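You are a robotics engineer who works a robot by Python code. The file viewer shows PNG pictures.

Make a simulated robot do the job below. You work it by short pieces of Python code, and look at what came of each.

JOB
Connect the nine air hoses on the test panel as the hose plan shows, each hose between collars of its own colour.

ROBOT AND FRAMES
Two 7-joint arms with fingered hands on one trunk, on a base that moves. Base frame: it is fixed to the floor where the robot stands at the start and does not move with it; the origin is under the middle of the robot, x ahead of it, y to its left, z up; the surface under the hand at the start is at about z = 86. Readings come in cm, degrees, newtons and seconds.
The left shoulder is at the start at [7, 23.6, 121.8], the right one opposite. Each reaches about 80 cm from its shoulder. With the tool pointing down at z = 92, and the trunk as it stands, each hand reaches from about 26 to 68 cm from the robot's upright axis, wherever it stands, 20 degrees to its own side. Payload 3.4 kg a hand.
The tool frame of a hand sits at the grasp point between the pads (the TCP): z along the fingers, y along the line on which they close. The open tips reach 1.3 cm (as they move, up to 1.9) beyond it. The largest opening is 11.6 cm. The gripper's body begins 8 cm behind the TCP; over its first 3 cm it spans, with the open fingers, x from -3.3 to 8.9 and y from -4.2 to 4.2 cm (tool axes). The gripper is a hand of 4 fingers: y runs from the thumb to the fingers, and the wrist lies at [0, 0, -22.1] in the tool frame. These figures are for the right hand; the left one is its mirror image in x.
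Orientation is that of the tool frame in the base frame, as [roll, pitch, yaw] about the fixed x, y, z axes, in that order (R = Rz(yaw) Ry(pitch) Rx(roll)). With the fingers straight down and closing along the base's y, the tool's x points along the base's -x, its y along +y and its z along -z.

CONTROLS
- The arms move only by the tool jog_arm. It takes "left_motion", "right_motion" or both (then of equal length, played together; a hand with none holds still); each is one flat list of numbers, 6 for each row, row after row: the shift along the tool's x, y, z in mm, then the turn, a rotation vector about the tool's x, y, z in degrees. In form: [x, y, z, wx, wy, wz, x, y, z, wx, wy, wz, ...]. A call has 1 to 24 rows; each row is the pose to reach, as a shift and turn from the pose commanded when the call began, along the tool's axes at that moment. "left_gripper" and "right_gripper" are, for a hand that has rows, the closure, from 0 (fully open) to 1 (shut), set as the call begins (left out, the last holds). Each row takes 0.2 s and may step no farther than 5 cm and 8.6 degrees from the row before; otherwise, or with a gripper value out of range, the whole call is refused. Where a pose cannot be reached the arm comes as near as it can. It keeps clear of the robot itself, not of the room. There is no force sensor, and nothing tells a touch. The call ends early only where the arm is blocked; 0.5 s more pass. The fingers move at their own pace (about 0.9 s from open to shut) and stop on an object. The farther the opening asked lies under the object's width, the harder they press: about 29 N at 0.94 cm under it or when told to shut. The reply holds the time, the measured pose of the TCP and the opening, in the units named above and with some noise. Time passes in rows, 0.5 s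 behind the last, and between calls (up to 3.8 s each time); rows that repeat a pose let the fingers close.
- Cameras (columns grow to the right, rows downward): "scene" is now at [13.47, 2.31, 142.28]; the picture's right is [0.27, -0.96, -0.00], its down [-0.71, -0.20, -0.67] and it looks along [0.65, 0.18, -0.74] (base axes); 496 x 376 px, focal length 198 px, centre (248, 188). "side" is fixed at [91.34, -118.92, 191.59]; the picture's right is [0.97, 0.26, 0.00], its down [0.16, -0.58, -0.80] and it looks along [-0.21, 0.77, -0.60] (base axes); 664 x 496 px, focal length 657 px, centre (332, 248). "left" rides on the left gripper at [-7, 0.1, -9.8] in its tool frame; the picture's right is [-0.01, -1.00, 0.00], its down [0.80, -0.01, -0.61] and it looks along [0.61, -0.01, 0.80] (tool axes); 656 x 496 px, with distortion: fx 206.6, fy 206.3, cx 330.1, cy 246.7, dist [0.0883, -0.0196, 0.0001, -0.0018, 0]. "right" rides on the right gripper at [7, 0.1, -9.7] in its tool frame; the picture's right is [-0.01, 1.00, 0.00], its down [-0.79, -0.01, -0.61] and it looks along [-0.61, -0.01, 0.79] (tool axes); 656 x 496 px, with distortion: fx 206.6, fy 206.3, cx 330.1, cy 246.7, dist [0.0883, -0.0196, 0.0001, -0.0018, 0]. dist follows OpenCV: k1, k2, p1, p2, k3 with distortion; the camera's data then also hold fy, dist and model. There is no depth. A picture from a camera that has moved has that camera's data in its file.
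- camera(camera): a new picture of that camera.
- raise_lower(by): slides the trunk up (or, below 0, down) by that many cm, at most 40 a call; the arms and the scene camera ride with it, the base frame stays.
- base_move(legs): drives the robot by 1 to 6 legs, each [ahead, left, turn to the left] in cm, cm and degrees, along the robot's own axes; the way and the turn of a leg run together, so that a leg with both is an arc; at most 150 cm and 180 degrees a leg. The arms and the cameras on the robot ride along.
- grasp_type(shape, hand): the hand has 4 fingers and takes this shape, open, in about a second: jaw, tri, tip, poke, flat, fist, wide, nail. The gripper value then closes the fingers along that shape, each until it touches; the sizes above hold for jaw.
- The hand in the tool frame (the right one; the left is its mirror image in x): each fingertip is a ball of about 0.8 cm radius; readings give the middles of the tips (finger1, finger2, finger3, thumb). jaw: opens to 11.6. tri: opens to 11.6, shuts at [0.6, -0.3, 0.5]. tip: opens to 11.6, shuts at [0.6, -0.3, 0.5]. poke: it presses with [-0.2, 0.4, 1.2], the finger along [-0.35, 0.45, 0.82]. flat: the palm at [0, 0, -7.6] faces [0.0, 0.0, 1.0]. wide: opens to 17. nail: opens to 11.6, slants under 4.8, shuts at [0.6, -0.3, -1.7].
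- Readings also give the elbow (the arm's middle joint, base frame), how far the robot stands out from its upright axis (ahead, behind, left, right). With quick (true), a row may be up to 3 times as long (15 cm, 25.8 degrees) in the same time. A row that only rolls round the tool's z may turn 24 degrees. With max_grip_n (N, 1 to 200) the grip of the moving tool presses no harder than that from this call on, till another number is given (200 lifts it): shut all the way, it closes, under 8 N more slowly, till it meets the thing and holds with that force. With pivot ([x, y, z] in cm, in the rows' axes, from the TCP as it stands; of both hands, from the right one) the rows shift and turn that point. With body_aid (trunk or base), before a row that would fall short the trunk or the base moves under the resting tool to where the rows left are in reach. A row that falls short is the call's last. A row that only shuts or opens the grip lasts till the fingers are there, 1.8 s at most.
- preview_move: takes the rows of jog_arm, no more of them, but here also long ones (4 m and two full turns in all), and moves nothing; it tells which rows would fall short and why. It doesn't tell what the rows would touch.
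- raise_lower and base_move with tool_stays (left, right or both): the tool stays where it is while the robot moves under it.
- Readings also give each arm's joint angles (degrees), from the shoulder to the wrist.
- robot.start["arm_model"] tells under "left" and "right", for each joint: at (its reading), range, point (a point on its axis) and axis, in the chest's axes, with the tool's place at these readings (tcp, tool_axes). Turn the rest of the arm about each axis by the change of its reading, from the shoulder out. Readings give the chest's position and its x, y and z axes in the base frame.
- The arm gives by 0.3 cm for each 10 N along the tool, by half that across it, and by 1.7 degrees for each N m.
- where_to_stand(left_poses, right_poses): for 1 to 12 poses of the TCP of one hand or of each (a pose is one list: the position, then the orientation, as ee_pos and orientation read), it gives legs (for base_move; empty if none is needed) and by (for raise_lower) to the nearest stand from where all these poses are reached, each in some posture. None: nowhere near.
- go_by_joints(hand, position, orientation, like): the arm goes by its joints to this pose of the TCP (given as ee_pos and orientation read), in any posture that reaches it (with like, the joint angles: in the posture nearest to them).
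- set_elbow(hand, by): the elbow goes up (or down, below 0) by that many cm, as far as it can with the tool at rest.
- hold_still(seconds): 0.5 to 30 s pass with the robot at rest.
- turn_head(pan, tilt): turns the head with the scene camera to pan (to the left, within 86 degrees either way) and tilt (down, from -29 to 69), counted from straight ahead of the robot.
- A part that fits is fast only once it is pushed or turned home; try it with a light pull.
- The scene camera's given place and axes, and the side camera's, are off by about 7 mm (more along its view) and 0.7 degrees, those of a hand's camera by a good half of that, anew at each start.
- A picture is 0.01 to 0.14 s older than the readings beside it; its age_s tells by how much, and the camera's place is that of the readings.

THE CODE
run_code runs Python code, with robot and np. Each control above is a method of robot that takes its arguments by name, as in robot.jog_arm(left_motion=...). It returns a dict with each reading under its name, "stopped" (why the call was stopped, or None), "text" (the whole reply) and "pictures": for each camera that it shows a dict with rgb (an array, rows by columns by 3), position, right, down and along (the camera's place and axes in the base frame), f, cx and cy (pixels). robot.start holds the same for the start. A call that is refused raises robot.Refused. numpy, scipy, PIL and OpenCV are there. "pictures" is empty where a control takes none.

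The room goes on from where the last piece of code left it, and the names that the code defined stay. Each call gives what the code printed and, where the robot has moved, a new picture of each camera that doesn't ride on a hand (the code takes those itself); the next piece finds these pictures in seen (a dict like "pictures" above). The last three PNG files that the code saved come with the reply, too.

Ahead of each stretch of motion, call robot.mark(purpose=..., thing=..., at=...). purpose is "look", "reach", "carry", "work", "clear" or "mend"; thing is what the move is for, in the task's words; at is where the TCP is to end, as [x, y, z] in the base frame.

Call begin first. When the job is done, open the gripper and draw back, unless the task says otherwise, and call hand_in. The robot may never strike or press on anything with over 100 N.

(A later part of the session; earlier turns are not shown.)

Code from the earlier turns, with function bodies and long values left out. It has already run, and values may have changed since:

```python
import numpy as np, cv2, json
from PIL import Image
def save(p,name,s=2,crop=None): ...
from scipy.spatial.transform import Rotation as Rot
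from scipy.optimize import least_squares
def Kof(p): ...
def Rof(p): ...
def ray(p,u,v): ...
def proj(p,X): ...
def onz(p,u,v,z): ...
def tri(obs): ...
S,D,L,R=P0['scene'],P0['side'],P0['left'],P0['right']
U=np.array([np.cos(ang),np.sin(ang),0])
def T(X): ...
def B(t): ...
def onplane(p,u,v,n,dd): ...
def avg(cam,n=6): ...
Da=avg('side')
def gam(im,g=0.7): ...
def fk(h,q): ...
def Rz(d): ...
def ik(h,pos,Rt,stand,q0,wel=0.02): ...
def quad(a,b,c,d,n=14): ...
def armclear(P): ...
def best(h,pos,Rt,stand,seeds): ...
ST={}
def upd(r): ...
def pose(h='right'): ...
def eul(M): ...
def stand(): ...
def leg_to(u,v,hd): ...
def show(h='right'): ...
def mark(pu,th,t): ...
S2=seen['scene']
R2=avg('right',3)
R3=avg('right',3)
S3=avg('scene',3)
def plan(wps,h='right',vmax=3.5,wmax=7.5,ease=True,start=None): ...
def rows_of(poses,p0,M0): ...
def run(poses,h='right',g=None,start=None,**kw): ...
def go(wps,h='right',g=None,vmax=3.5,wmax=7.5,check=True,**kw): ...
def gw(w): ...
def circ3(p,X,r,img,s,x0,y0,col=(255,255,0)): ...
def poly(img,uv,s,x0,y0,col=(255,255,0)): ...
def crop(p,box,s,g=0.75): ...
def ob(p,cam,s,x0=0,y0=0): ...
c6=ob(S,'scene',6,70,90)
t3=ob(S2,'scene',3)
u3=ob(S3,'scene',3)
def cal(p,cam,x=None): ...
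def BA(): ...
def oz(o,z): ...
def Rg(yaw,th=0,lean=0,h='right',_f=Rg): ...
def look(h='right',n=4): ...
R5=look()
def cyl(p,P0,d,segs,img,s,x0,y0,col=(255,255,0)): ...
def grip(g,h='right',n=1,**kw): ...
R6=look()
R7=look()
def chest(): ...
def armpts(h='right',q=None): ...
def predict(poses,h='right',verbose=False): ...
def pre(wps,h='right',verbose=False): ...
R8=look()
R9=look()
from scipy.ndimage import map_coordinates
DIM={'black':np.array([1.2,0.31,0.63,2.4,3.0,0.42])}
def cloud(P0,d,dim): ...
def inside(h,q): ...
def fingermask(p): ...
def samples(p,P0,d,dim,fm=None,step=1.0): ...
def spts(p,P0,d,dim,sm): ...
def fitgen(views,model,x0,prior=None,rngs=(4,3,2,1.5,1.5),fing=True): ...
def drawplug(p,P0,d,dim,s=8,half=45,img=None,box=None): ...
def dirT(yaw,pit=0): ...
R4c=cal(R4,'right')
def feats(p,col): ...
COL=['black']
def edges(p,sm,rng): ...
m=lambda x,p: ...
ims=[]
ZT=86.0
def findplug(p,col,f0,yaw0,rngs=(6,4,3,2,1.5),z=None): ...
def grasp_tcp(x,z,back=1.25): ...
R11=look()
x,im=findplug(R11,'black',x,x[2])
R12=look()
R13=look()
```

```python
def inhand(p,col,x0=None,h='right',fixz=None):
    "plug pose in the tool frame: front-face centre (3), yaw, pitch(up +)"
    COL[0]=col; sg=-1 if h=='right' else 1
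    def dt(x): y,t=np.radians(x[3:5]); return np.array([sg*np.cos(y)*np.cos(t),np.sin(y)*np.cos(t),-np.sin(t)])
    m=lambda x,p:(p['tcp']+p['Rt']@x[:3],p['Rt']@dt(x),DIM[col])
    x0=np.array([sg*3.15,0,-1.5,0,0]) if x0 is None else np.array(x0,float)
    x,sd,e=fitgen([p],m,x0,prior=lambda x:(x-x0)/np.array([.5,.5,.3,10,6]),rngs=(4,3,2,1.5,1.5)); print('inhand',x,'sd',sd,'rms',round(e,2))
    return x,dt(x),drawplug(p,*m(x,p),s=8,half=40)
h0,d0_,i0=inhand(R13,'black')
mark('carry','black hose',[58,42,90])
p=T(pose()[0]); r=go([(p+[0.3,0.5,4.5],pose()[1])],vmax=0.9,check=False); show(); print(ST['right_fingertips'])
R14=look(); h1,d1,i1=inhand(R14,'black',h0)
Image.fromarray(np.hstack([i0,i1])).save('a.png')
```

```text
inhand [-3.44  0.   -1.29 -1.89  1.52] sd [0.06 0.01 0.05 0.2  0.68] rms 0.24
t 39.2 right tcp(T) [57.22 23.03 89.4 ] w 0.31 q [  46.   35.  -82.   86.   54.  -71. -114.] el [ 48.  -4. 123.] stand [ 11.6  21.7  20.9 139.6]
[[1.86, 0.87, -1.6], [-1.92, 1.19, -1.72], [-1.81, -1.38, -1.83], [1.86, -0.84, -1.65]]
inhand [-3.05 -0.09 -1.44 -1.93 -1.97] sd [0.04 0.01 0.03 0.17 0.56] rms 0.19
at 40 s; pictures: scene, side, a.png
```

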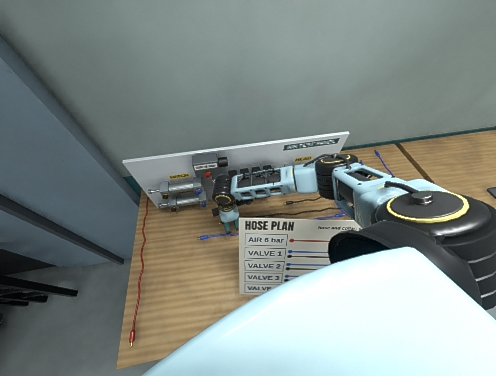

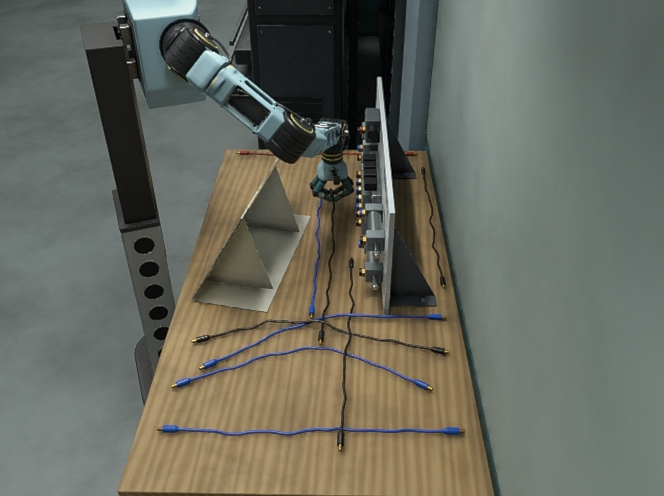

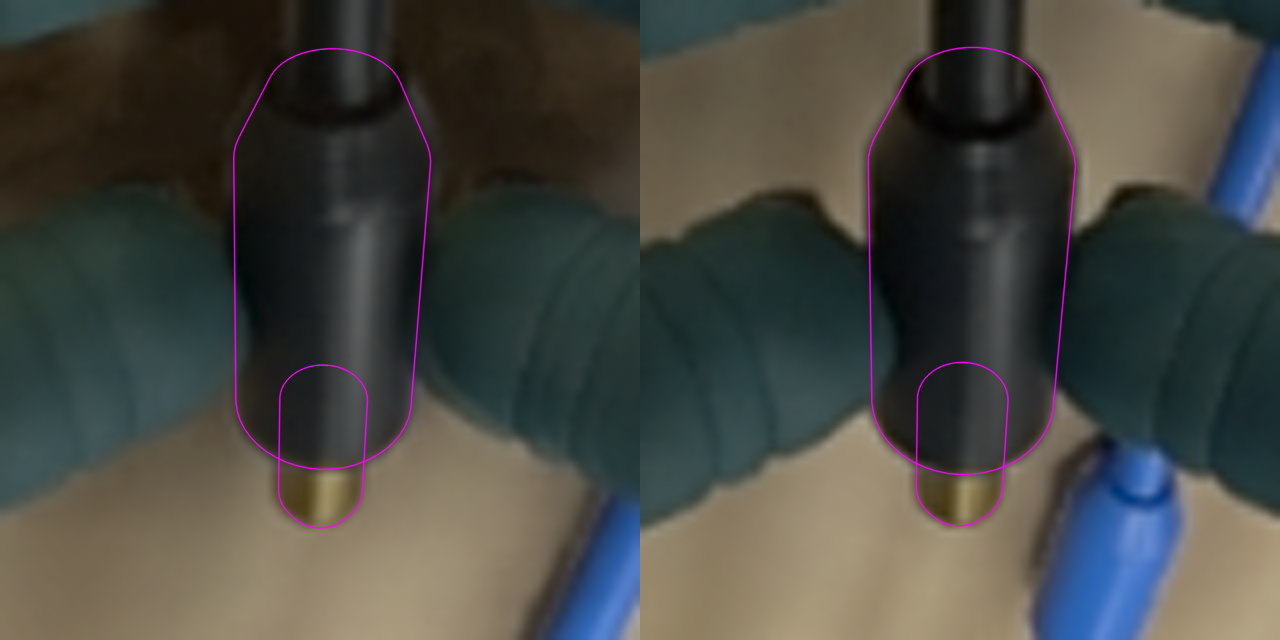

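```python
def op(o,u): p,c,x_,y_=o; return T(onplane(cal(p,c),x_,y_,U,u))
for n,os_,u in [('BOLTk',[u3(520,630),t3(446,610),c6(362,505)],64.6),('HATCHk',[u3(494,589),t3(419,567),c6(286,383)],64.6),('BOLTb',[u3(610,617),t3(525,612)],64.6),('HATCHb',[u3(596,576),t3(505,569),c6(489,387)],64.6),
  ('air',[u3(622,525),t3(520,525),c6(522,260)],64.4),('P',[u3(672,586),t3(573,592),c6(655,452)],63.9),('V1b',[u3(706,582),t3(604,593),c6(730,452)],63.9),('V2b',[u3(738,577),t3(634,594)],63.9),('V3b',[u3(771,571),t3(665,595)],63.9),('V4b',[u3(803,567),t3(695,596)],63.9),('V1k',[u3(708,600),t3(610,613)],63.9),('HEADb',[u3(872,536),t3(758,577),c6(1101,402)],64.4)]:
    print(n,[op(o,u)[1:].round(2).tolist() for o in os_])
wps=[([57.5,31,91],Rg(70)),([56.5,40,91],Rg(20)),([56,42.5,90.5],Rg(0)),([61.5,42.5,90.3],Rg(0))]
print(pre(wps,verbose=True))
```

```text
BOLTk [[43.64, 92.49], [43.23, 92.52], [43.44, 92.25]]
HATCHk [[43.55, 102.35], [43.33, 101.89], [43.5, 101.65]]
BOLTb [[32.26, 92.11], [31.75, 92.43]]
HATCHb [[32.1, 101.81], [31.83, 101.83], [32.18, 101.61]]
air [[27.6, 110.64], [27.37, 110.29], [27.43, 109.87]]
P [[23.6, 98.21], [23.39, 98.12], [23.79, 97.66]]
V1b [[19.38, 97.9], [19.16, 98.04], [19.46, 97.76]]
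V2b [[15.34, 97.89], [15.06, 97.95]]
V3b [[11.12, 98.06], [10.83, 97.87]]
V4b [[6.97, 97.82], [6.73, 97.78]]
V1k [[19.35, 93.56], [19.09, 93.54]]
HEADb [[-1.61, 101.56], [-1.81, 101.43], [-1.67, 101.47]]
[57.3 24.2 89.7] [  46.   33.  -81.   84.   54.  -72. -110.] [3.  3.6]
[57.4 26.1 90.2] [  47.   29.  -80.   82.   54.  -73. -104.] [2.8 3.4]
[57.5 28.  90.6] [ 47.  26. -79.  79.  53. -75. -97.] [2.6 3.4]
[57.5 29.8 90.9] [ 47.  22. -78.  76.  53. -76. -90.] [2.3 3.3]
[57.5 31.5 91. ] [ 47.  19. -77.  73.  52. -77. -83.] [1.9 3.4]
[57.4 33.  91. ] [ 47.  15. -76.  69.  51. -77. -77.] [1.5 3.9]
[57.3 34.4 91. ] [ 47.  12. -75.  66.  50. -77. -70.] [1.1 4.5]
[57.2 35.7 91. ] [ 47.   9. -74.  62.  49. -77. -64.] [0.8 5. ]
[57. 37. 91.] [ 47.   6. -73.  59.  48. -78. -57.] [0.7 5.6]
[56.8 38.1 91. ] [ 47.   3. -72.  56.  47. -77. -51.] [0.5 6.3]
[56.6 39.2 91. ] [ 48.   0. -71.  52.  46. -77. -44.] [0.5 6.9]
[56.5 40.3 91. ] [ 48.  -3. -70.  49.  45. -77. -38.] [0.8 7.5]
[56.2 41.5 90.8] [ 48.  -6. -69.  43.  44. -76. -32.] [1.4 8.2]
[56.  42.3 90.6] [ 49. -10. -68.  38.  43. -74. -26.] [1.9 8.8]
[56.6 42.5 90.4] [ 50. -12. -67.  34.  43. -73. -24.] [2.4 8.3]
[59.6 42.5 90.3] [ 56. -20. -66.  11.  48. -65. -35.] [5.9 6. ]
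[61.5 42.5 90.3] [ 57. -19. -66.  11.  49. -64. -36.] [5.8 4.9]
(array([0.46, 3.33]), array([ 57., -19., -66.,  11.,  49., -64., -36.]), np.float64(1.2))
at 40 s; pictures: none, as the robot has not moved
```

```python
q=np.array(ST['right_joint angles'])
tg=[('now',[57.2,23,89.4],90),('mid',[57,33,92],55),('preBOLTk',[56.5,43.4,90.5],0),('BOLTk',[61.5,43.4,90.4],0),('BOLTb',[61.5,32,90.4],0),('V1k',[60.8,19.3,91.4],0),('V4k',[60.8,6.9,91.4],0),('pick',[56,-10,85.1],-90),('JAWk',[61.5,-13.3,90.4],0)]
for st_,ln in [((11.6,21.7,20.9,139.7),-20),((13,21,35,141),0),((13,21,35,141),-10),((12,22,45,141),0)]:
    print(st_,ln)
    for n,p,y in tg:
        c,qq,e,P,cl=best('right',B(p),Rg(y,0,ln if 'BOLT' in n else 0),st_,[np.array([50,40,-85,80,45,-60,-20-y*1.0])]); print(' ',n,qq.round(0),round(e,2),'el',P[3].round(0),'wr',P[5].round(0),np.round(cl,1))
sd_=seen['side']; save(sd_,'a.png',4,(60,0,260,420))
```

```text
(11.6, 21.7, 20.9, 139.7) -20
  now [  57.   34.  -96.   84.   63.  -64. -101.] 0.0 el [ 50.  -3. 126.] wr [ 57.  23. 112.] [3.9 3.6]
  mid [  67.   15. -106.   70.   75.  -63.  -62.] 0.0 el [ 51.   7. 128.] wr [ 57.  33. 114.] [5.1 4.4]
  preBOLTk [ 57. -23. -90.  18.  59. -76. -21.] 4.28 el [ 40.  22. 127.] wr [ 54.  46. 113.] [ 7.  10.9]
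  BOLTk [ 59. -23. -88.  12.  58. -71. -27.] 5.97 el [ 41.  22. 127.] wr [ 57.  44. 114.] [7.2 8.5]
  BOLTb [ 56. -17. -69.  12.  40. -79. -34.] 0.59 el [ 43.  19. 126.] wr [ 61.  39. 112.] [4.3 4.3]
  V1k [ 57.  40. -92.  84.  65. -66. -19.] 0.0 el [ 50.  -6. 127.] wr [ 61.  19. 114.] [7.4 0.1]
  V4k [ 46.  60. -82.  94.  64. -62. -30.] 0.0 el [ 45. -15. 129.] wr [ 61.   7. 114.] [8.1 4.5]
  pick [ 26.  75. -78.  88.  71. -40.  41.] 0.0 el [ 40. -20. 131.] wr [ 56. -10. 107.] [4.8 5.7]
  JAWk [ 19.  77. -58.  83.  80. -51. -64.] 0.0 el [ 40. -21. 132.] wr [ 61. -13. 113.] [8.9 3.8]
(13, 21, 35, 141) 0
  now [ 39.  51. -82.  97.  53. -64. -93.] 0.0 el [ 54.  -3. 126.] wr [ 57.  23. 112.] [4.7 3.6]
  mid [ 58.  36. -96.  87.  63. -65. -51.] 0.0 el [ 56.   6. 128.] wr [ 57.  33. 114.] [6.5 4.1]
  preBOLTk [ 60.  11. -99.  58.  71. -63.  -2.] 0.0 el [ 53.  17. 127.] wr [ 56.  43. 113.] [7.  6.6]
  BOLTk [ 59.   8. -92.  43.  72. -64. -15.] 0.0 el [ 52.  18. 127.] wr [ 61.  43. 113.] [7.  3.8]
  BOLTb [ 53.  35. -88.  77.  63. -65.  -7.] 0.0 el [ 55.   6. 127.] wr [ 61.  32. 113.] [ 7.6 -0.2]
  V1k [ 33.  58. -70.  98.  56. -66. -12.] 0.0 el [ 53.  -7. 128.] wr [ 61.  19. 114.] [8.5 0.1]
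  V4k [ 12.  77. -57. 105.  61. -53. -22.] 0.0 el [ 50. -14. 133.] wr [ 61.   7. 114.] [10.4  4.5]
  pick [ -1.  85. -71.  92.  70. -20.  55.] 0.0 el [ 48. -16. 136.] wr [ 56. -10. 107.] [8.2 5.7]
  JAWk [  4.  93. -70.  90.  99. -24. -64.] 0.0 el [ 49. -16. 140.] wr [ 61. -13. 113.] [13.9  3.8]
(13, 21, 35, 141) -10
  now [ 39.  51. -82.  97.  53. -64. -93.] 0.0 el [ 54.  -3. 126.] wr [ 57.  23. 112.] [4.7 3.6]
  mid [ 58.  36. -96.  87.  63. -65. -51.] 0.0 el [ 56.   6. 128.] wr [ 57.  33. 114.] [6.5 4.1]
  preBOLTk [ 59.  -0. -96.  39.  71. -73.  -9.] 0.0 el [ 49.  21. 127.] wr [ 56.  47. 112.] [6.8 8.2]
  BOLTk [ 56. -11. -68.  12.  49. -71. -28.] 0.47 el [ 46.  25. 127.] wr [ 61.  47. 112.] [8.2 4.2]
  BOLTb [ 58.  27. -94.  68.  67. -73.  -7.] 0.0 el [ 55.  10. 127.] wr [ 61.  36. 112.] [7.7 0.7]
  V1k [ 33.  58. -70.  98.  56. -66. -12.] 0.0 el [ 53.  -7. 128.] wr [ 61.  19. 114.] [8.5 0.1]
  V4k [ 12.  77. -57. 105.  61. -53. -22.] 0.0 el [ 50. -14. 133.] wr [ 61.   7. 114.] [10.4  4.5]
  pick [ -1.  85. -71.  92.  70. -20.  55.] 0.0 el [ 48. -16. 136.] wr [ 56. -10. 107.] [8.2 5.7]
  JAWk [  4.  93. -70.  90.  99. -24. -64.] 0.0 el [ 49. -16. 140.] wr [ 61. -13. 113.] [13.9  3.8]
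(12, 22, 45, 141) 0
  now [ 27.  66. -72. 104.  53. -58. -89.] 0.0 el [ 55.  -2. 129.] wr [ 57.  23. 112.] [4.9 3.6]
  mid [ 48.  52. -87.  97.  59. -64. -48.] 0.0 el [ 58.   6. 129.] wr [ 57.  33. 114.] [7.  3.9]
  preBOLTk [ 56.  31. -93.  74.  66. -64.   5.] 0.0 el [ 56.  17. 127.] wr [ 56.  43. 113.] [8.2 5.4]
  BOLTk [ 55.  29. -87.  64.  68. -64.  -6.] 0.0 el [ 56.  17. 127.] wr [ 61.  43. 113.] [8.7 3.1]
  BOLTb [ 41.  51. -76.  88.  60. -64.  -5.] 0.0 el [ 57.   6. 127.] wr [ 61.  32. 113.] [ 8.1 -0.2]
  V1k [ 17.  72. -59. 105.  58. -57.  -9.] 0.0 el [ 55.  -5. 131.] wr [ 61.  19. 114.] [8.8 0.1]
  V4k [  5.  91. -63. 107.  66. -35. -15.] 0.0 el [ 54.  -8. 139.] wr [ 61.   7. 114.] [11.2  4.5]
  pick [ -8.  89. -79.  89.  87.  -3.  48.] 0.01 el [ 53.  -9. 138.] wr [ 56. -10. 107.] [9.1 5.7]
  JAWk [  27.   97. -108.   86.  139.  -15.  -97.] 0.01 el [ 52. -10. 141.] wr [ 62. -13. 113.] [14.7  3.8]
at 40 s; pictures: a.png
```

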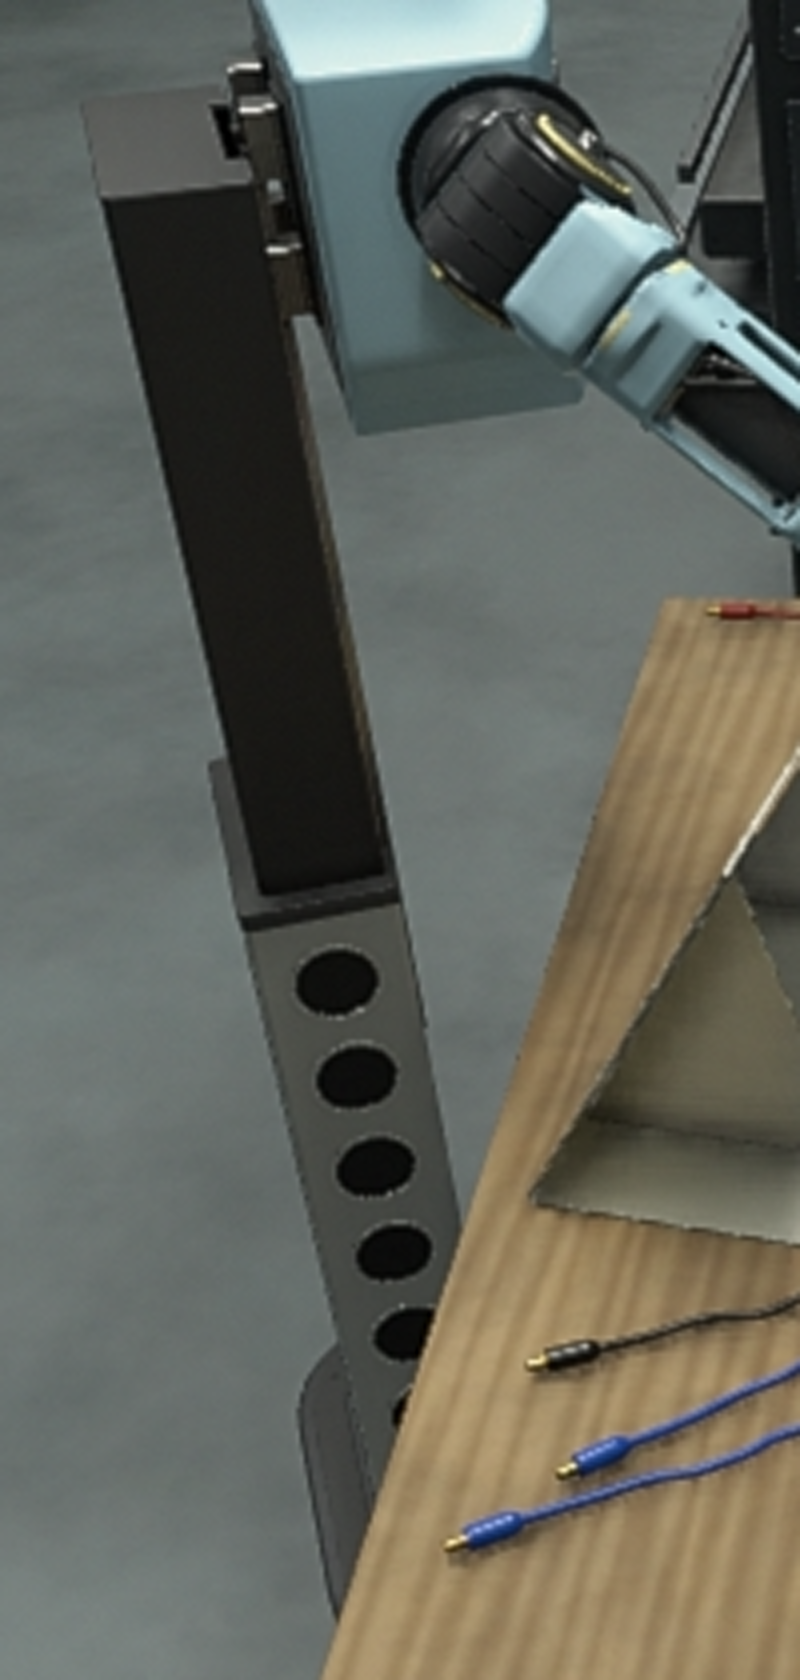

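```python
def torobot(p,xyh):
    q=dict(p); M=Rz(-xyh[2]); q['position']=M@(p['position']-np.array([xyh[0],xyh[1],0]))
    for k in('right','down','along'): q[k]=M@p[k]
    return q
Dc=cal(D,'side'); D0=torobot(Dc,[0,0,0]); D1=torobot(Dc,ST['robot x, y, heading'])
print('col front R',tri([(D0,217/3,783/3),(D1,60+397/4,880/4)]),'col back R',tri([(D0,104/3,770/3),(D1,60+240/4,915/4)]))
R2r=cal(R2,'right')
print('base edge',[onz(R2r,x_/2,y_/2,z_).round(0) for z_ in(20,) for x_,y_ in[(765,5),(775,80),(830,232),(955,183)]])
S2c=cal(S2,'scene'); Sc=cal(S,'scene')
print('estop',tri([(R2r,821/2,192/2),(S2c,689/3,1072/3),(Sc,681/3,1068/3)]))
print('base outline',[onz(S2c,x_/3,y_/3,22).round(0) for x_,y_ in[(633,1065),(650,1035),(685,1018),(730,1025),(810,1050),(860,1085),(878,1120)]])
print('foot',T(onz(S2c,497/3,1012/3,0)),T(onz(S2c,497/3,1003/3,4)),T(onz(S2c,1030/3,1033/3,0)),T(onz(Sc,470/3,1000/3,0)))
```

```text
col front R (array([-5.48, -9.81, 90.47]), [0.06, 0.06]) col back R (array([-15.97, -10.41,  90.34]), [0.06, 0.06])
base edge [array([ 22., -17.,  20.]), array([21., -8., 20.]), array([11., 24., 20.]), array([-15.,  24.,  20.])]
estop (array([13.63, 11.88, 25.28]), [0.41, 0.24, 0.17])
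base outline [array([12., 22., 22.]), array([16., 21., 22.]), array([20., 15., 22.]), array([22.,  7., 22.]), array([22., -8., 22.]), array([ 20., -18.,  22.]), array([ 16., -21.,  22.])]
foot [25.31 52.35  0.  ] [26.53 51.48  4.  ] [ 24.52 -62.29   0.  ] [25.67 52.23  0.  ]
at 40 s; pictures: none, as the robot has not moved
```

```python
mark('carry','black hose',[57,43.4,90.6])
lg=leg_to(14,21,35); print(lg)
r=upd(robot.base_move(legs=[lg],tool_stays='right')); show(); print(armclear(armpts()),ST['right_fingertips'])
wps=[([56.5,32,92],Rg(65)),([56,40,92],Rg(20)),([56.5,43.4,91],Rg(2)),([61.5,43.4,90.4],Rg(2))]
print(pre(wps,verbose=True))
```

```text
[1.8407176716201028, -1.748391038629027, 14.069999999999993]
t 42.4 right tcp(T) [57.32 22.63 89.33] w 0.31 q [  38.   54.  -80.  103.   51.  -66. -100.] el [ 54.  -5. 125.] stand [ 14.3  21.2  34.7 139.5]
(np.float64(4.801382932383738), np.float64(3.6531525797084967)) [[1.86, 0.87, -1.6], [-1.92, 1.19, -1.72], [-1.81, -1.38, -1.83], [1.86, -0.84, -1.65]]
[57.2 23.9 89.8] [ 39.  52. -79. 102.  51. -68. -95.] [4.8 3.7]
[57.  25.9 90.5] [ 39.  49. -78. 101.  51. -71. -88.] [4.6 3.8]
[56.8 28.  91.2] [ 40.  45. -76. 100.  51. -74. -80.] [4.6 4. ]
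[56.7 29.9 91.8] [ 40.  42. -75.  98.  51. -76. -73.] [4.5 4.2]
[56.5 31.7 92. ] [ 40.  38. -74.  96.  50. -78. -66.] [4.5 4.5]
[56.4 33.2 92. ] [ 40.  35. -73.  93.  50. -79. -59.] [4.1 4.6]
[56.3 34.6 92. ] [ 40.  32. -72.  90.  49. -80. -52.] [3.8 4.8]
[56.2 35.9 92. ] [ 40.  29. -70.  88.  48. -81. -45.] [3.5 5.1]
[56.1 37.1 92. ] [ 40.  27. -69.  85.  47. -82. -38.] [3.1 5.2]
[56.  38.3 92. ] [ 40.  24. -68.  83.  46. -82. -32.] [2.8 5.5]
[56.  39.6 92. ] [ 40.  21. -67.  80.  45. -83. -25.] [2.3 5.8]
[56.  41.2 91.9] [ 41.  17. -66.  75.  44. -83. -19.] [2. 6.]
[56.2 42.9 91.4] [ 41.  13. -65.  69.  43. -82. -14.] [1.4 6.4]
[56.8 43.4 90.9] [ 42.  11. -64.  65.  42. -81. -10.] [1.3 6.2]
[59.6 43.4 90.6] [ 44.  10. -63.  58.  43. -79. -15.] [2.3 4.5]
[61.5 43.4 90.4] [ 46.   9. -62.  53.  44. -77. -19.] [2.8 3.5]
(array([1.25, 3.53]), array([ 46.,   9., -62.,  53.,  44., -77., -19.]), np.float64(0.0))
at 42 s; pictures: scene, side
```

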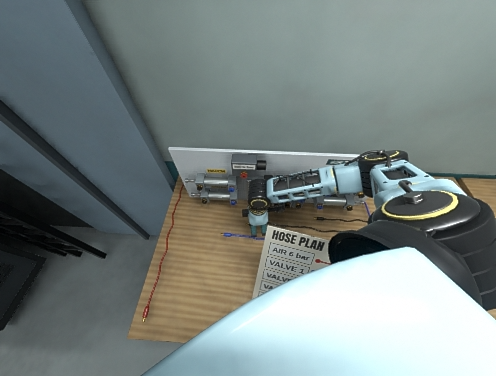

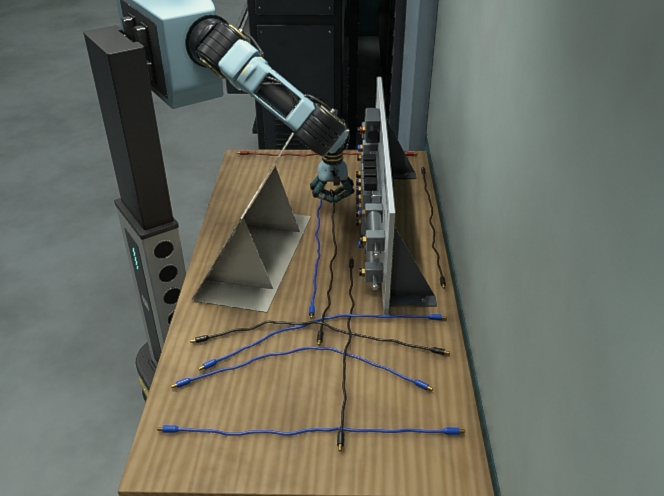

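```python
r=upd(robot.set_elbow(hand='right',by=6)); show()
wps=[([56.5,32,92],Rg(65)),([56,40,92],Rg(20)),([56.5,43.4,91],Rg(2))]
w=pre(wps+[([61.5,43.4,90.4],Rg(2))]); print(w)
if w[0].min()>3:
    r=go(wps,vmax=2.5,wmax=7); show(); print(armclear(armpts()),ST['right_fingertips'])
    R15=look(); save(R15,'right.png',2); save(avg('side',1),'side.png',4,(150,100,480,420))
```

```text
t 43.8 right tcp(T) [57.1  22.59 89.46] w 0.31 q [  68.   52. -117.  104.   60.  -53.  -89.] el [ 58.  -1. 131.] stand [ 14.3  21.2  34.6 139.3]
(array([5.16, 3.41]), array([ 61.,  12., -94.,  52.,  72., -65., -12.]), np.float64(0.0))
t 47.4 right tcp(T) [56.74 43.55 90.96] w 0.33 q [ 60.  15. -96.  66.  68. -67.  -0.] el [ 55.  16. 126.] stand [ 14.3  21.2  34.6 139.8]
(np.float64(7.159446363674236), np.float64(5.811004466079316)) [[1.86, 0.87, -1.6], [-1.92, 1.19, -1.72], [-1.81, -1.38, -1.83], [1.86, -0.84, -1.65]]
at 47 s; pictures: scene, side, right.png, side.png
```

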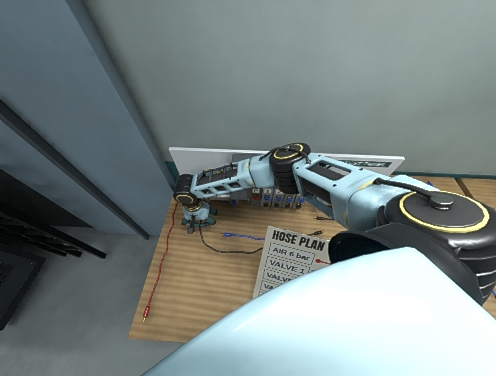

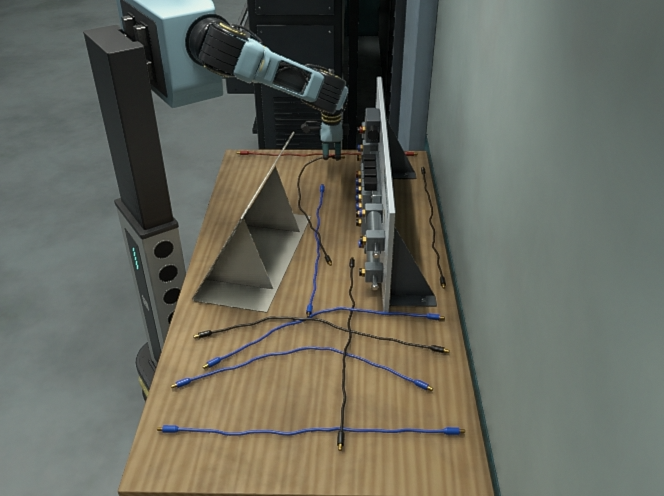

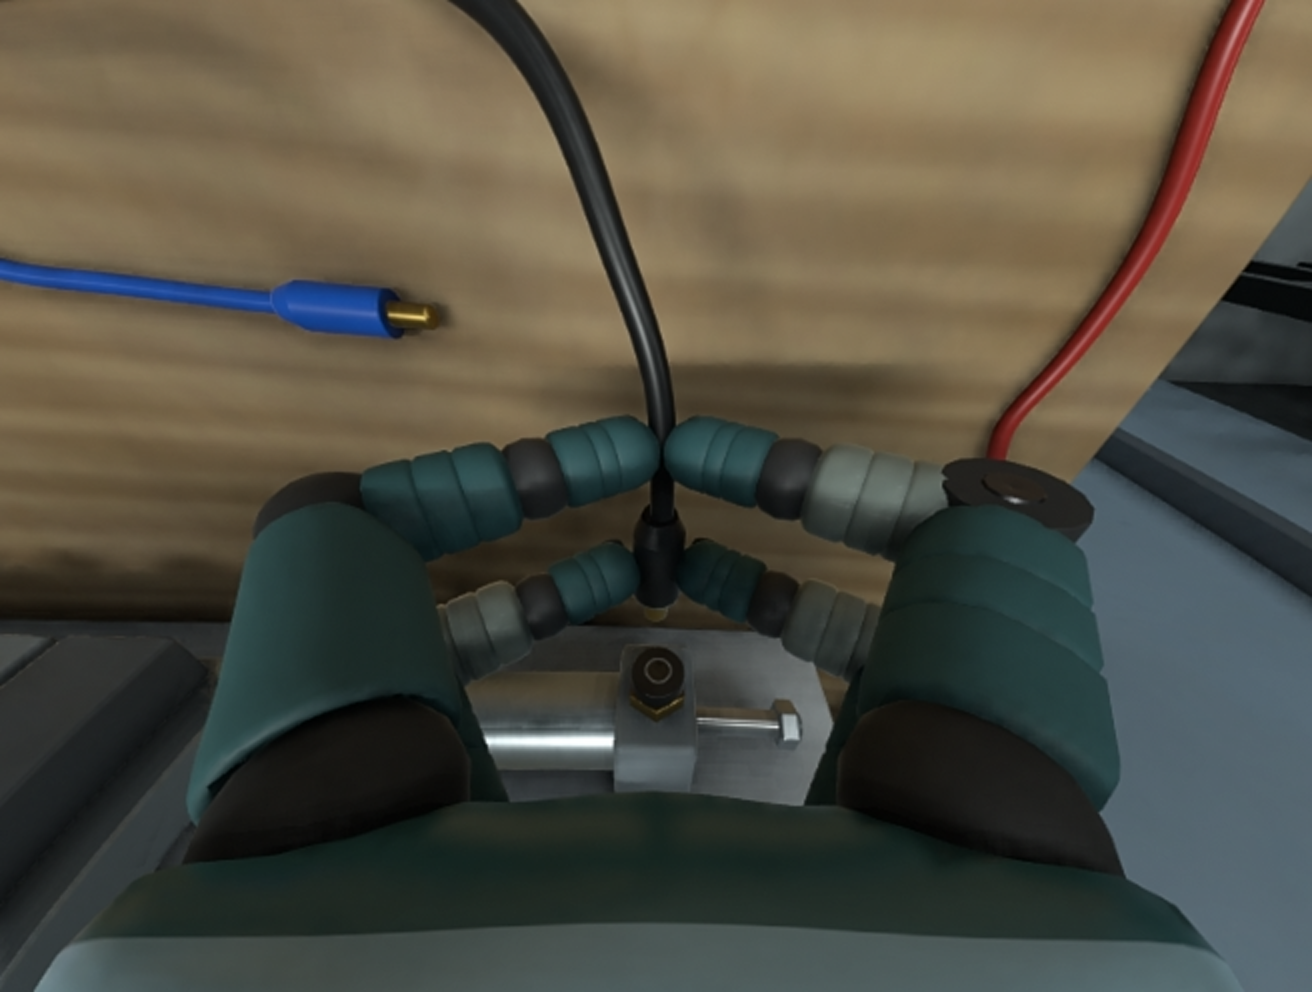

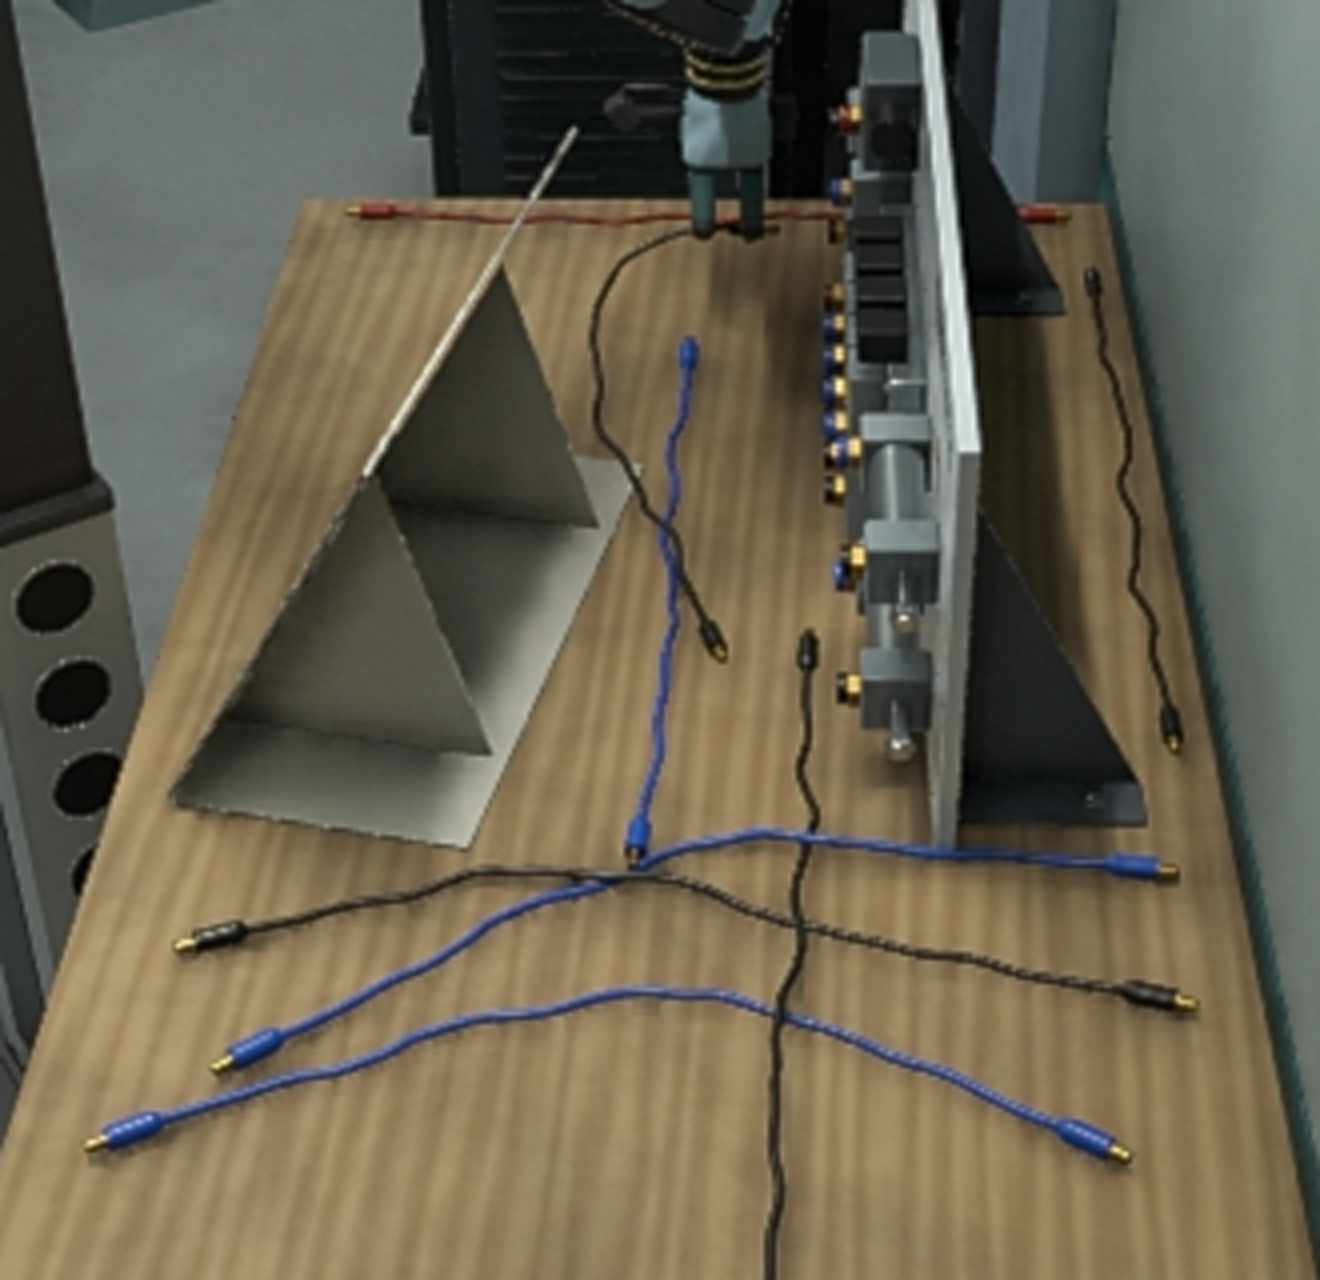

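```python
D15=cal(avg('side',6),'side'); S15=cal(avg('scene',6),'scene')
def grid(p,tcp,Rt,box,s,yy=0,g=0.6):
    im=crop(p,box,s,g)
    for xx in range(-8,10,2): poly(im,proj(p,[tcp+Rt@np.array([xx,yy,z_]) for z_ in np.linspace(-28,2,16)]),s,box[0],box[1],(255,255,0) if xx==0 else (255,120,0))
    for zz in range(-28,3,4): poly(im,proj(p,[tcp+Rt@np.array([x_,yy,zz]) for x_ in np.linspace(-8,8,9)]),s,box[0],box[1],(255,255,0) if zz==0 else (0,200,255))
    return im
Image.fromarray(np.hstack([crop(D15,(295,70,385,175),8,0.6),grid(D15,*pose(),(295,70,385,175),8)])).save('a.png')
p0=np.array(robot.start['right_ee_pos']); M0=Rot.from_euler('xyz',robot.start['right_orientation'],degrees=True).as_matrix(); Dac=cal(Da,'side')
Image.fromarray(np.hstack([crop(Dac,(190,0,290,170),6,0.6),grid(Dac,p0,M0,(190,0,290,170),6)])).save('b.png')
S3c=cal(S3,'scene')
Image.fromarray(np.hstack([crop(S3c,(270,10,410,180),5,0.7),grid(S3c,R3['tcp'],R3['Rt'],(270,10,410,180),5)])).save('c.png')
```

```text
at 47 s; pictures: a.png, b.png, c.png
```

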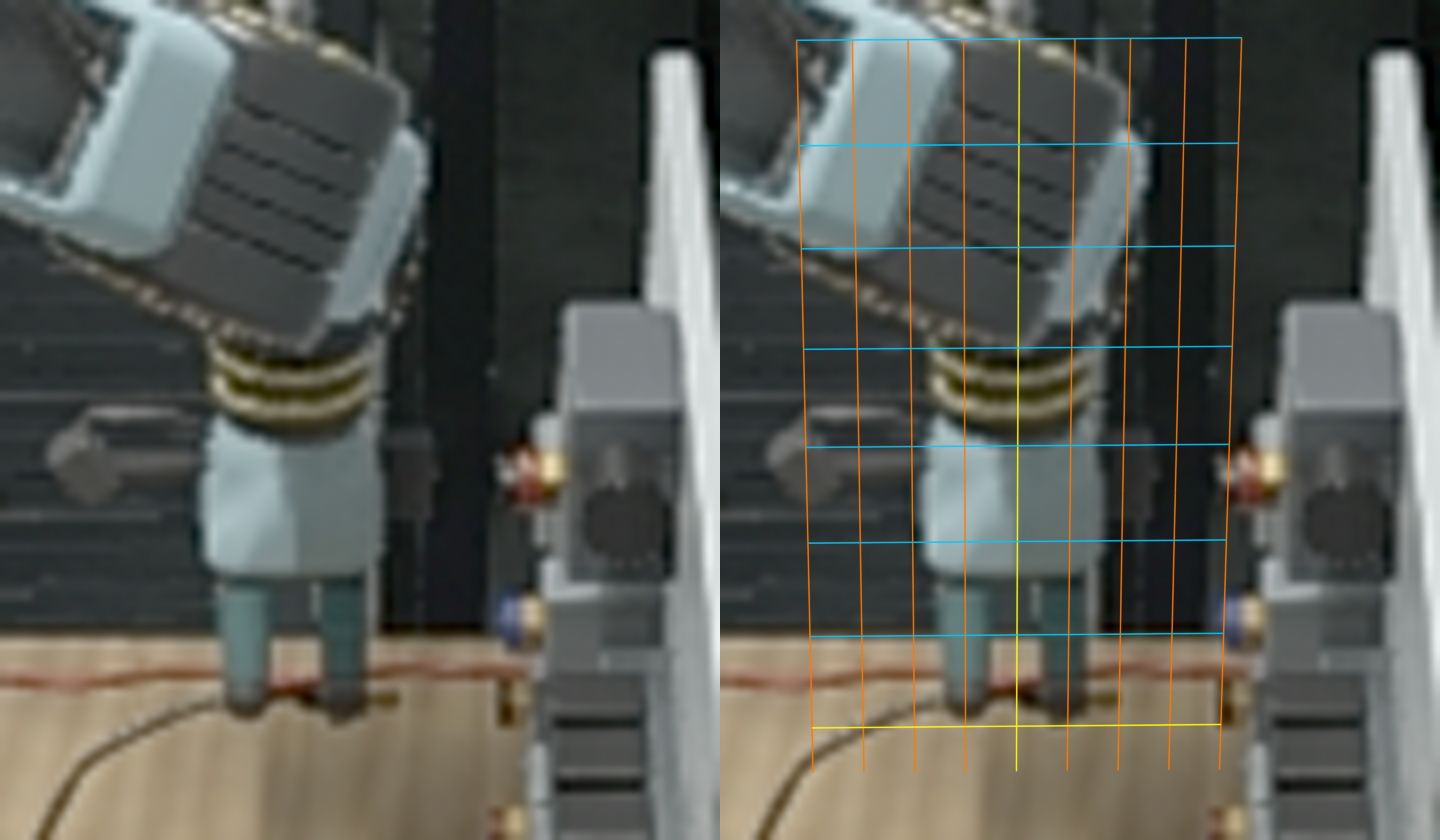

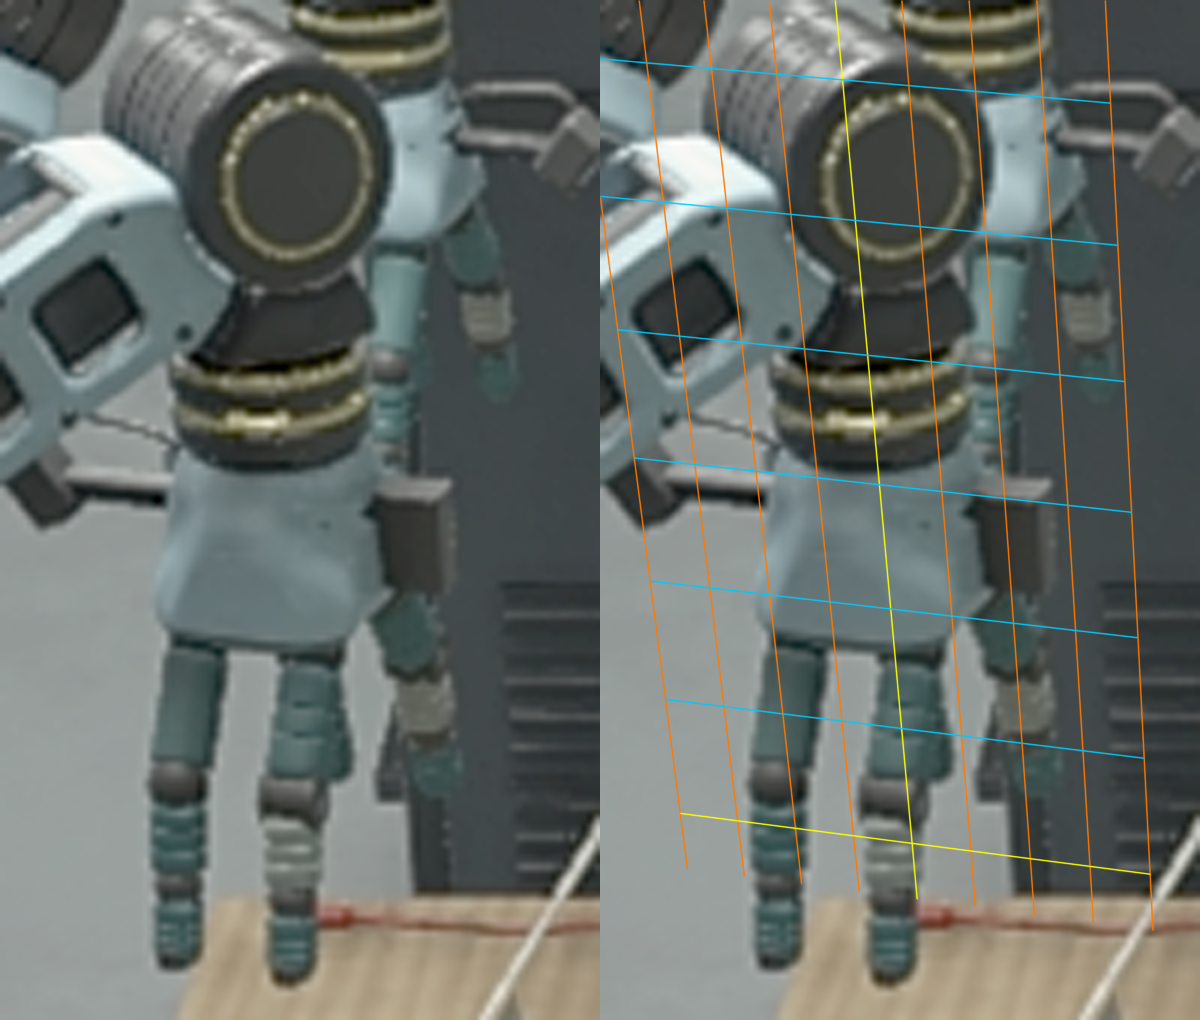

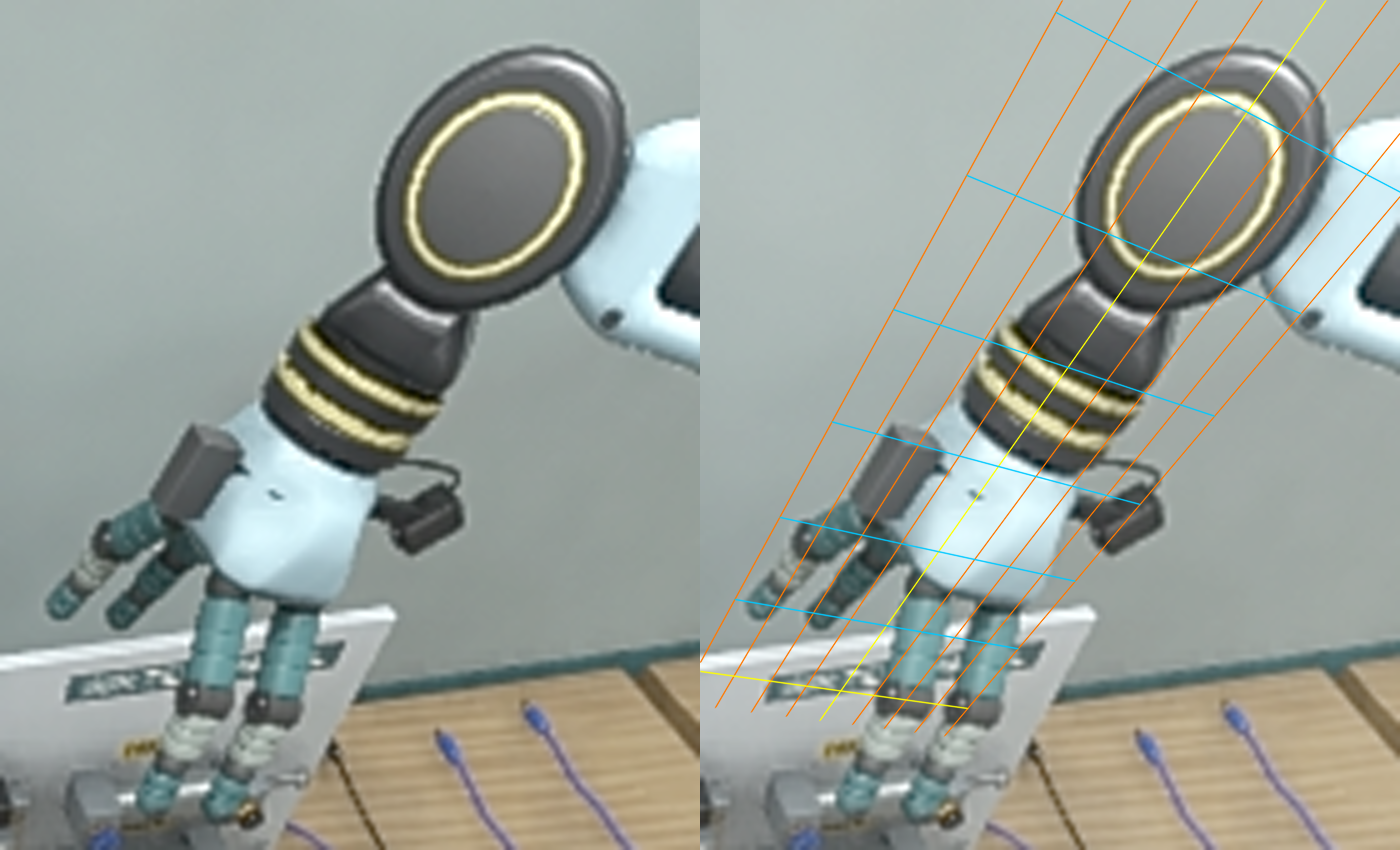

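```python
def ringpts(c,r_,n=36): t=np.linspace(0,2*np.pi,n,endpoint=False); return B(np.stack([np.full(n,c[0]),c[1]+r_*np.cos(t),c[2]+r_*np.sin(t)],1))
def ringobs(p,c,r_=0.43,rngs=(5,3,2,1.5),search=0,mask=None):
    "image points on the light ring near the projection of c"
    im=np.sqrt(p['rgb'].astype(float)[...,0]*0.3+p['rgb'].astype(float)[...,1]*0.7+2) if False else np.sqrt(p['rgb'].astype(float).min(2)+2)
    c=np.array(c,float)
    def samp(q): return map_coordinates(im,[q[...,1],q[...,0]],order=1,mode='nearest')
    if search:
        a_,i_,o_=[proj(p,ringpts(c,r_*k)) for k in (1,0.68,1.35)]; g=np.arange(-search,search+.1,0.5); dd=np.stack(np.meshgrid(g,g),-1).reshape(-1,1,2)
        sc=np.clip(samp(a_+dd)-np.maximum(samp(i_+dd),samp(o_+dd)),-1,1.5).mean(1); uv=proj(p,B(c))+dd[np.argmax(sc),0]; c=T(onplane(p,*uv,U,c[0]))
    for rng in rngs:
        q=proj(p,ringpts(c,r_)); tg_=np.roll(q,-1,0)-np.roll(q,1,0); n=np.stack([tg_[:,1],-tg_[:,0]],1); n/=np.linalg.norm(n,axis=1,keepdims=True)
        s=np.arange(-rng-1.5,rng+1.51,0.25); pr=samp(q[:,None]+s[None,:,None]*n[:,None]); G=np.maximum(pr[:,6:-6]-np.maximum(pr[:,:-12],pr[:,12:]),0)**2+1e-9; ss=s[6:-6]
        off=(G@ss)/G.sum(1); w=np.clip(np.sqrt(G.max(1))/0.6,0,1); tq=q+off[:,None]*n
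        w=w*((q[:,0]>2)&(q[:,0]<653)&(q[:,1]>2)&(q[:,1]<493))
        if mask is not None: w=w*mask(q)
        f=lambda x:np.r_[w*((proj(p,ringpts([c[0],x[0],x[1]],x[2]))-tq)*n).sum(1)/0.4,(x[2]-r_)/0.02]
        s_=least_squares(f,[c[1],c[2],r_],loss='soft_l1'); c=np.r_[c[0],s_.x[:2]]; r_=s_.x[2]
    return c,r_,proj(p,B(c)),float(w.mean())
def drawring(p,c,r_,s=8,half=30):
    uv=proj(p,B(c)); box=(int(uv[0]-half),int(uv[1]-half),int(uv[0]-half)+2*half,int(uv[1]-half)+2*half); im=crop(p,box,s,0.6)
    for q in proj(p,ringpts(c,r_,12)): cv2.circle(im,tuple(((q-box[:2]+0.5)*s).astype(int).tolist()),2,(255,0,255),-1)
    return im
RO={}; ims=[]
for n,u,p,(x_,y_) in [('JAWb',64.5,R4c,(338,52)),('JAWb',64.5,R5,(218,381)),('JAWb',64.5,R7,(243,268)),('V4k',63.9,R4c,(490,369)),('V1k',63.9,R8,(362,406)),('V1k',63.9,R9,(343,367)),('V1k',63.9,R11,(182,371)),('V2k',63.9,R8,(216,116)),('V2k',63.9,R9,(225,131)),('V1b',63.9,R8,(73,615)),('V1b',63.9,R9,(129,485)),('BOLTk',64.5,R15,(658,670))]:
    c=T(onplane(p,x_/2-.5,y_/2-.5,U,u)); c,r_,uv,w=ringobs(p,c,0.41,rngs=(4,3,2,1.5)); print(n,c,round(r_,3),round(w,2)); RO.setdefault(n,[]).append((p,*uv)); ims.append(drawring(p,c,r_,4,35))
for n,o in RO.items():
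    if len(o)>1: X,e=tri(o); print(n,T(X),e)
Image.fromarray(np.vstack([np.hstack(ims[:6]),np.hstack(ims[6:])])).save('a.png')
```

```text
JAWb [64.5  -1.79 91.56] 0.466 1.0
JAWb [64.5  -1.77 91.84] 0.461 1.0
JAWb [64.5  -1.8  91.76] 0.465 1.0
V4k [63.9   7.01 92.53] 0.417 1.0
V1k [63.9  19.38 92.82] 0.45 1.0
V1k [63.9  19.37 92.66] 0.451 1.0
V1k [63.9  19.46 92.64] 0.456 1.0
V2k [63.9  15.11 92.76] 0.456 1.0
V2k [63.9  15.11 92.6 ] 0.454 1.0
V1b [63.9  19.38 97.9 ] 0.452 0.98
V1b [63.9  19.37 97.73] 0.451 1.0
BOLTk [64.5  43.74 92.15] 0.444 1.0
JAWb [64.21 -1.89 92.1 ] [0.03, 0.01, 0.02]
V1k [63.97 19.45 92.62] [0.07, 0.06, 0.05]
V2k [60.43 15.27 97.22] [0.03, 0.03]
V1b [63.32 19.05 98.15] [0.03, 0.03]
at 47 s; pictures: a.png
```

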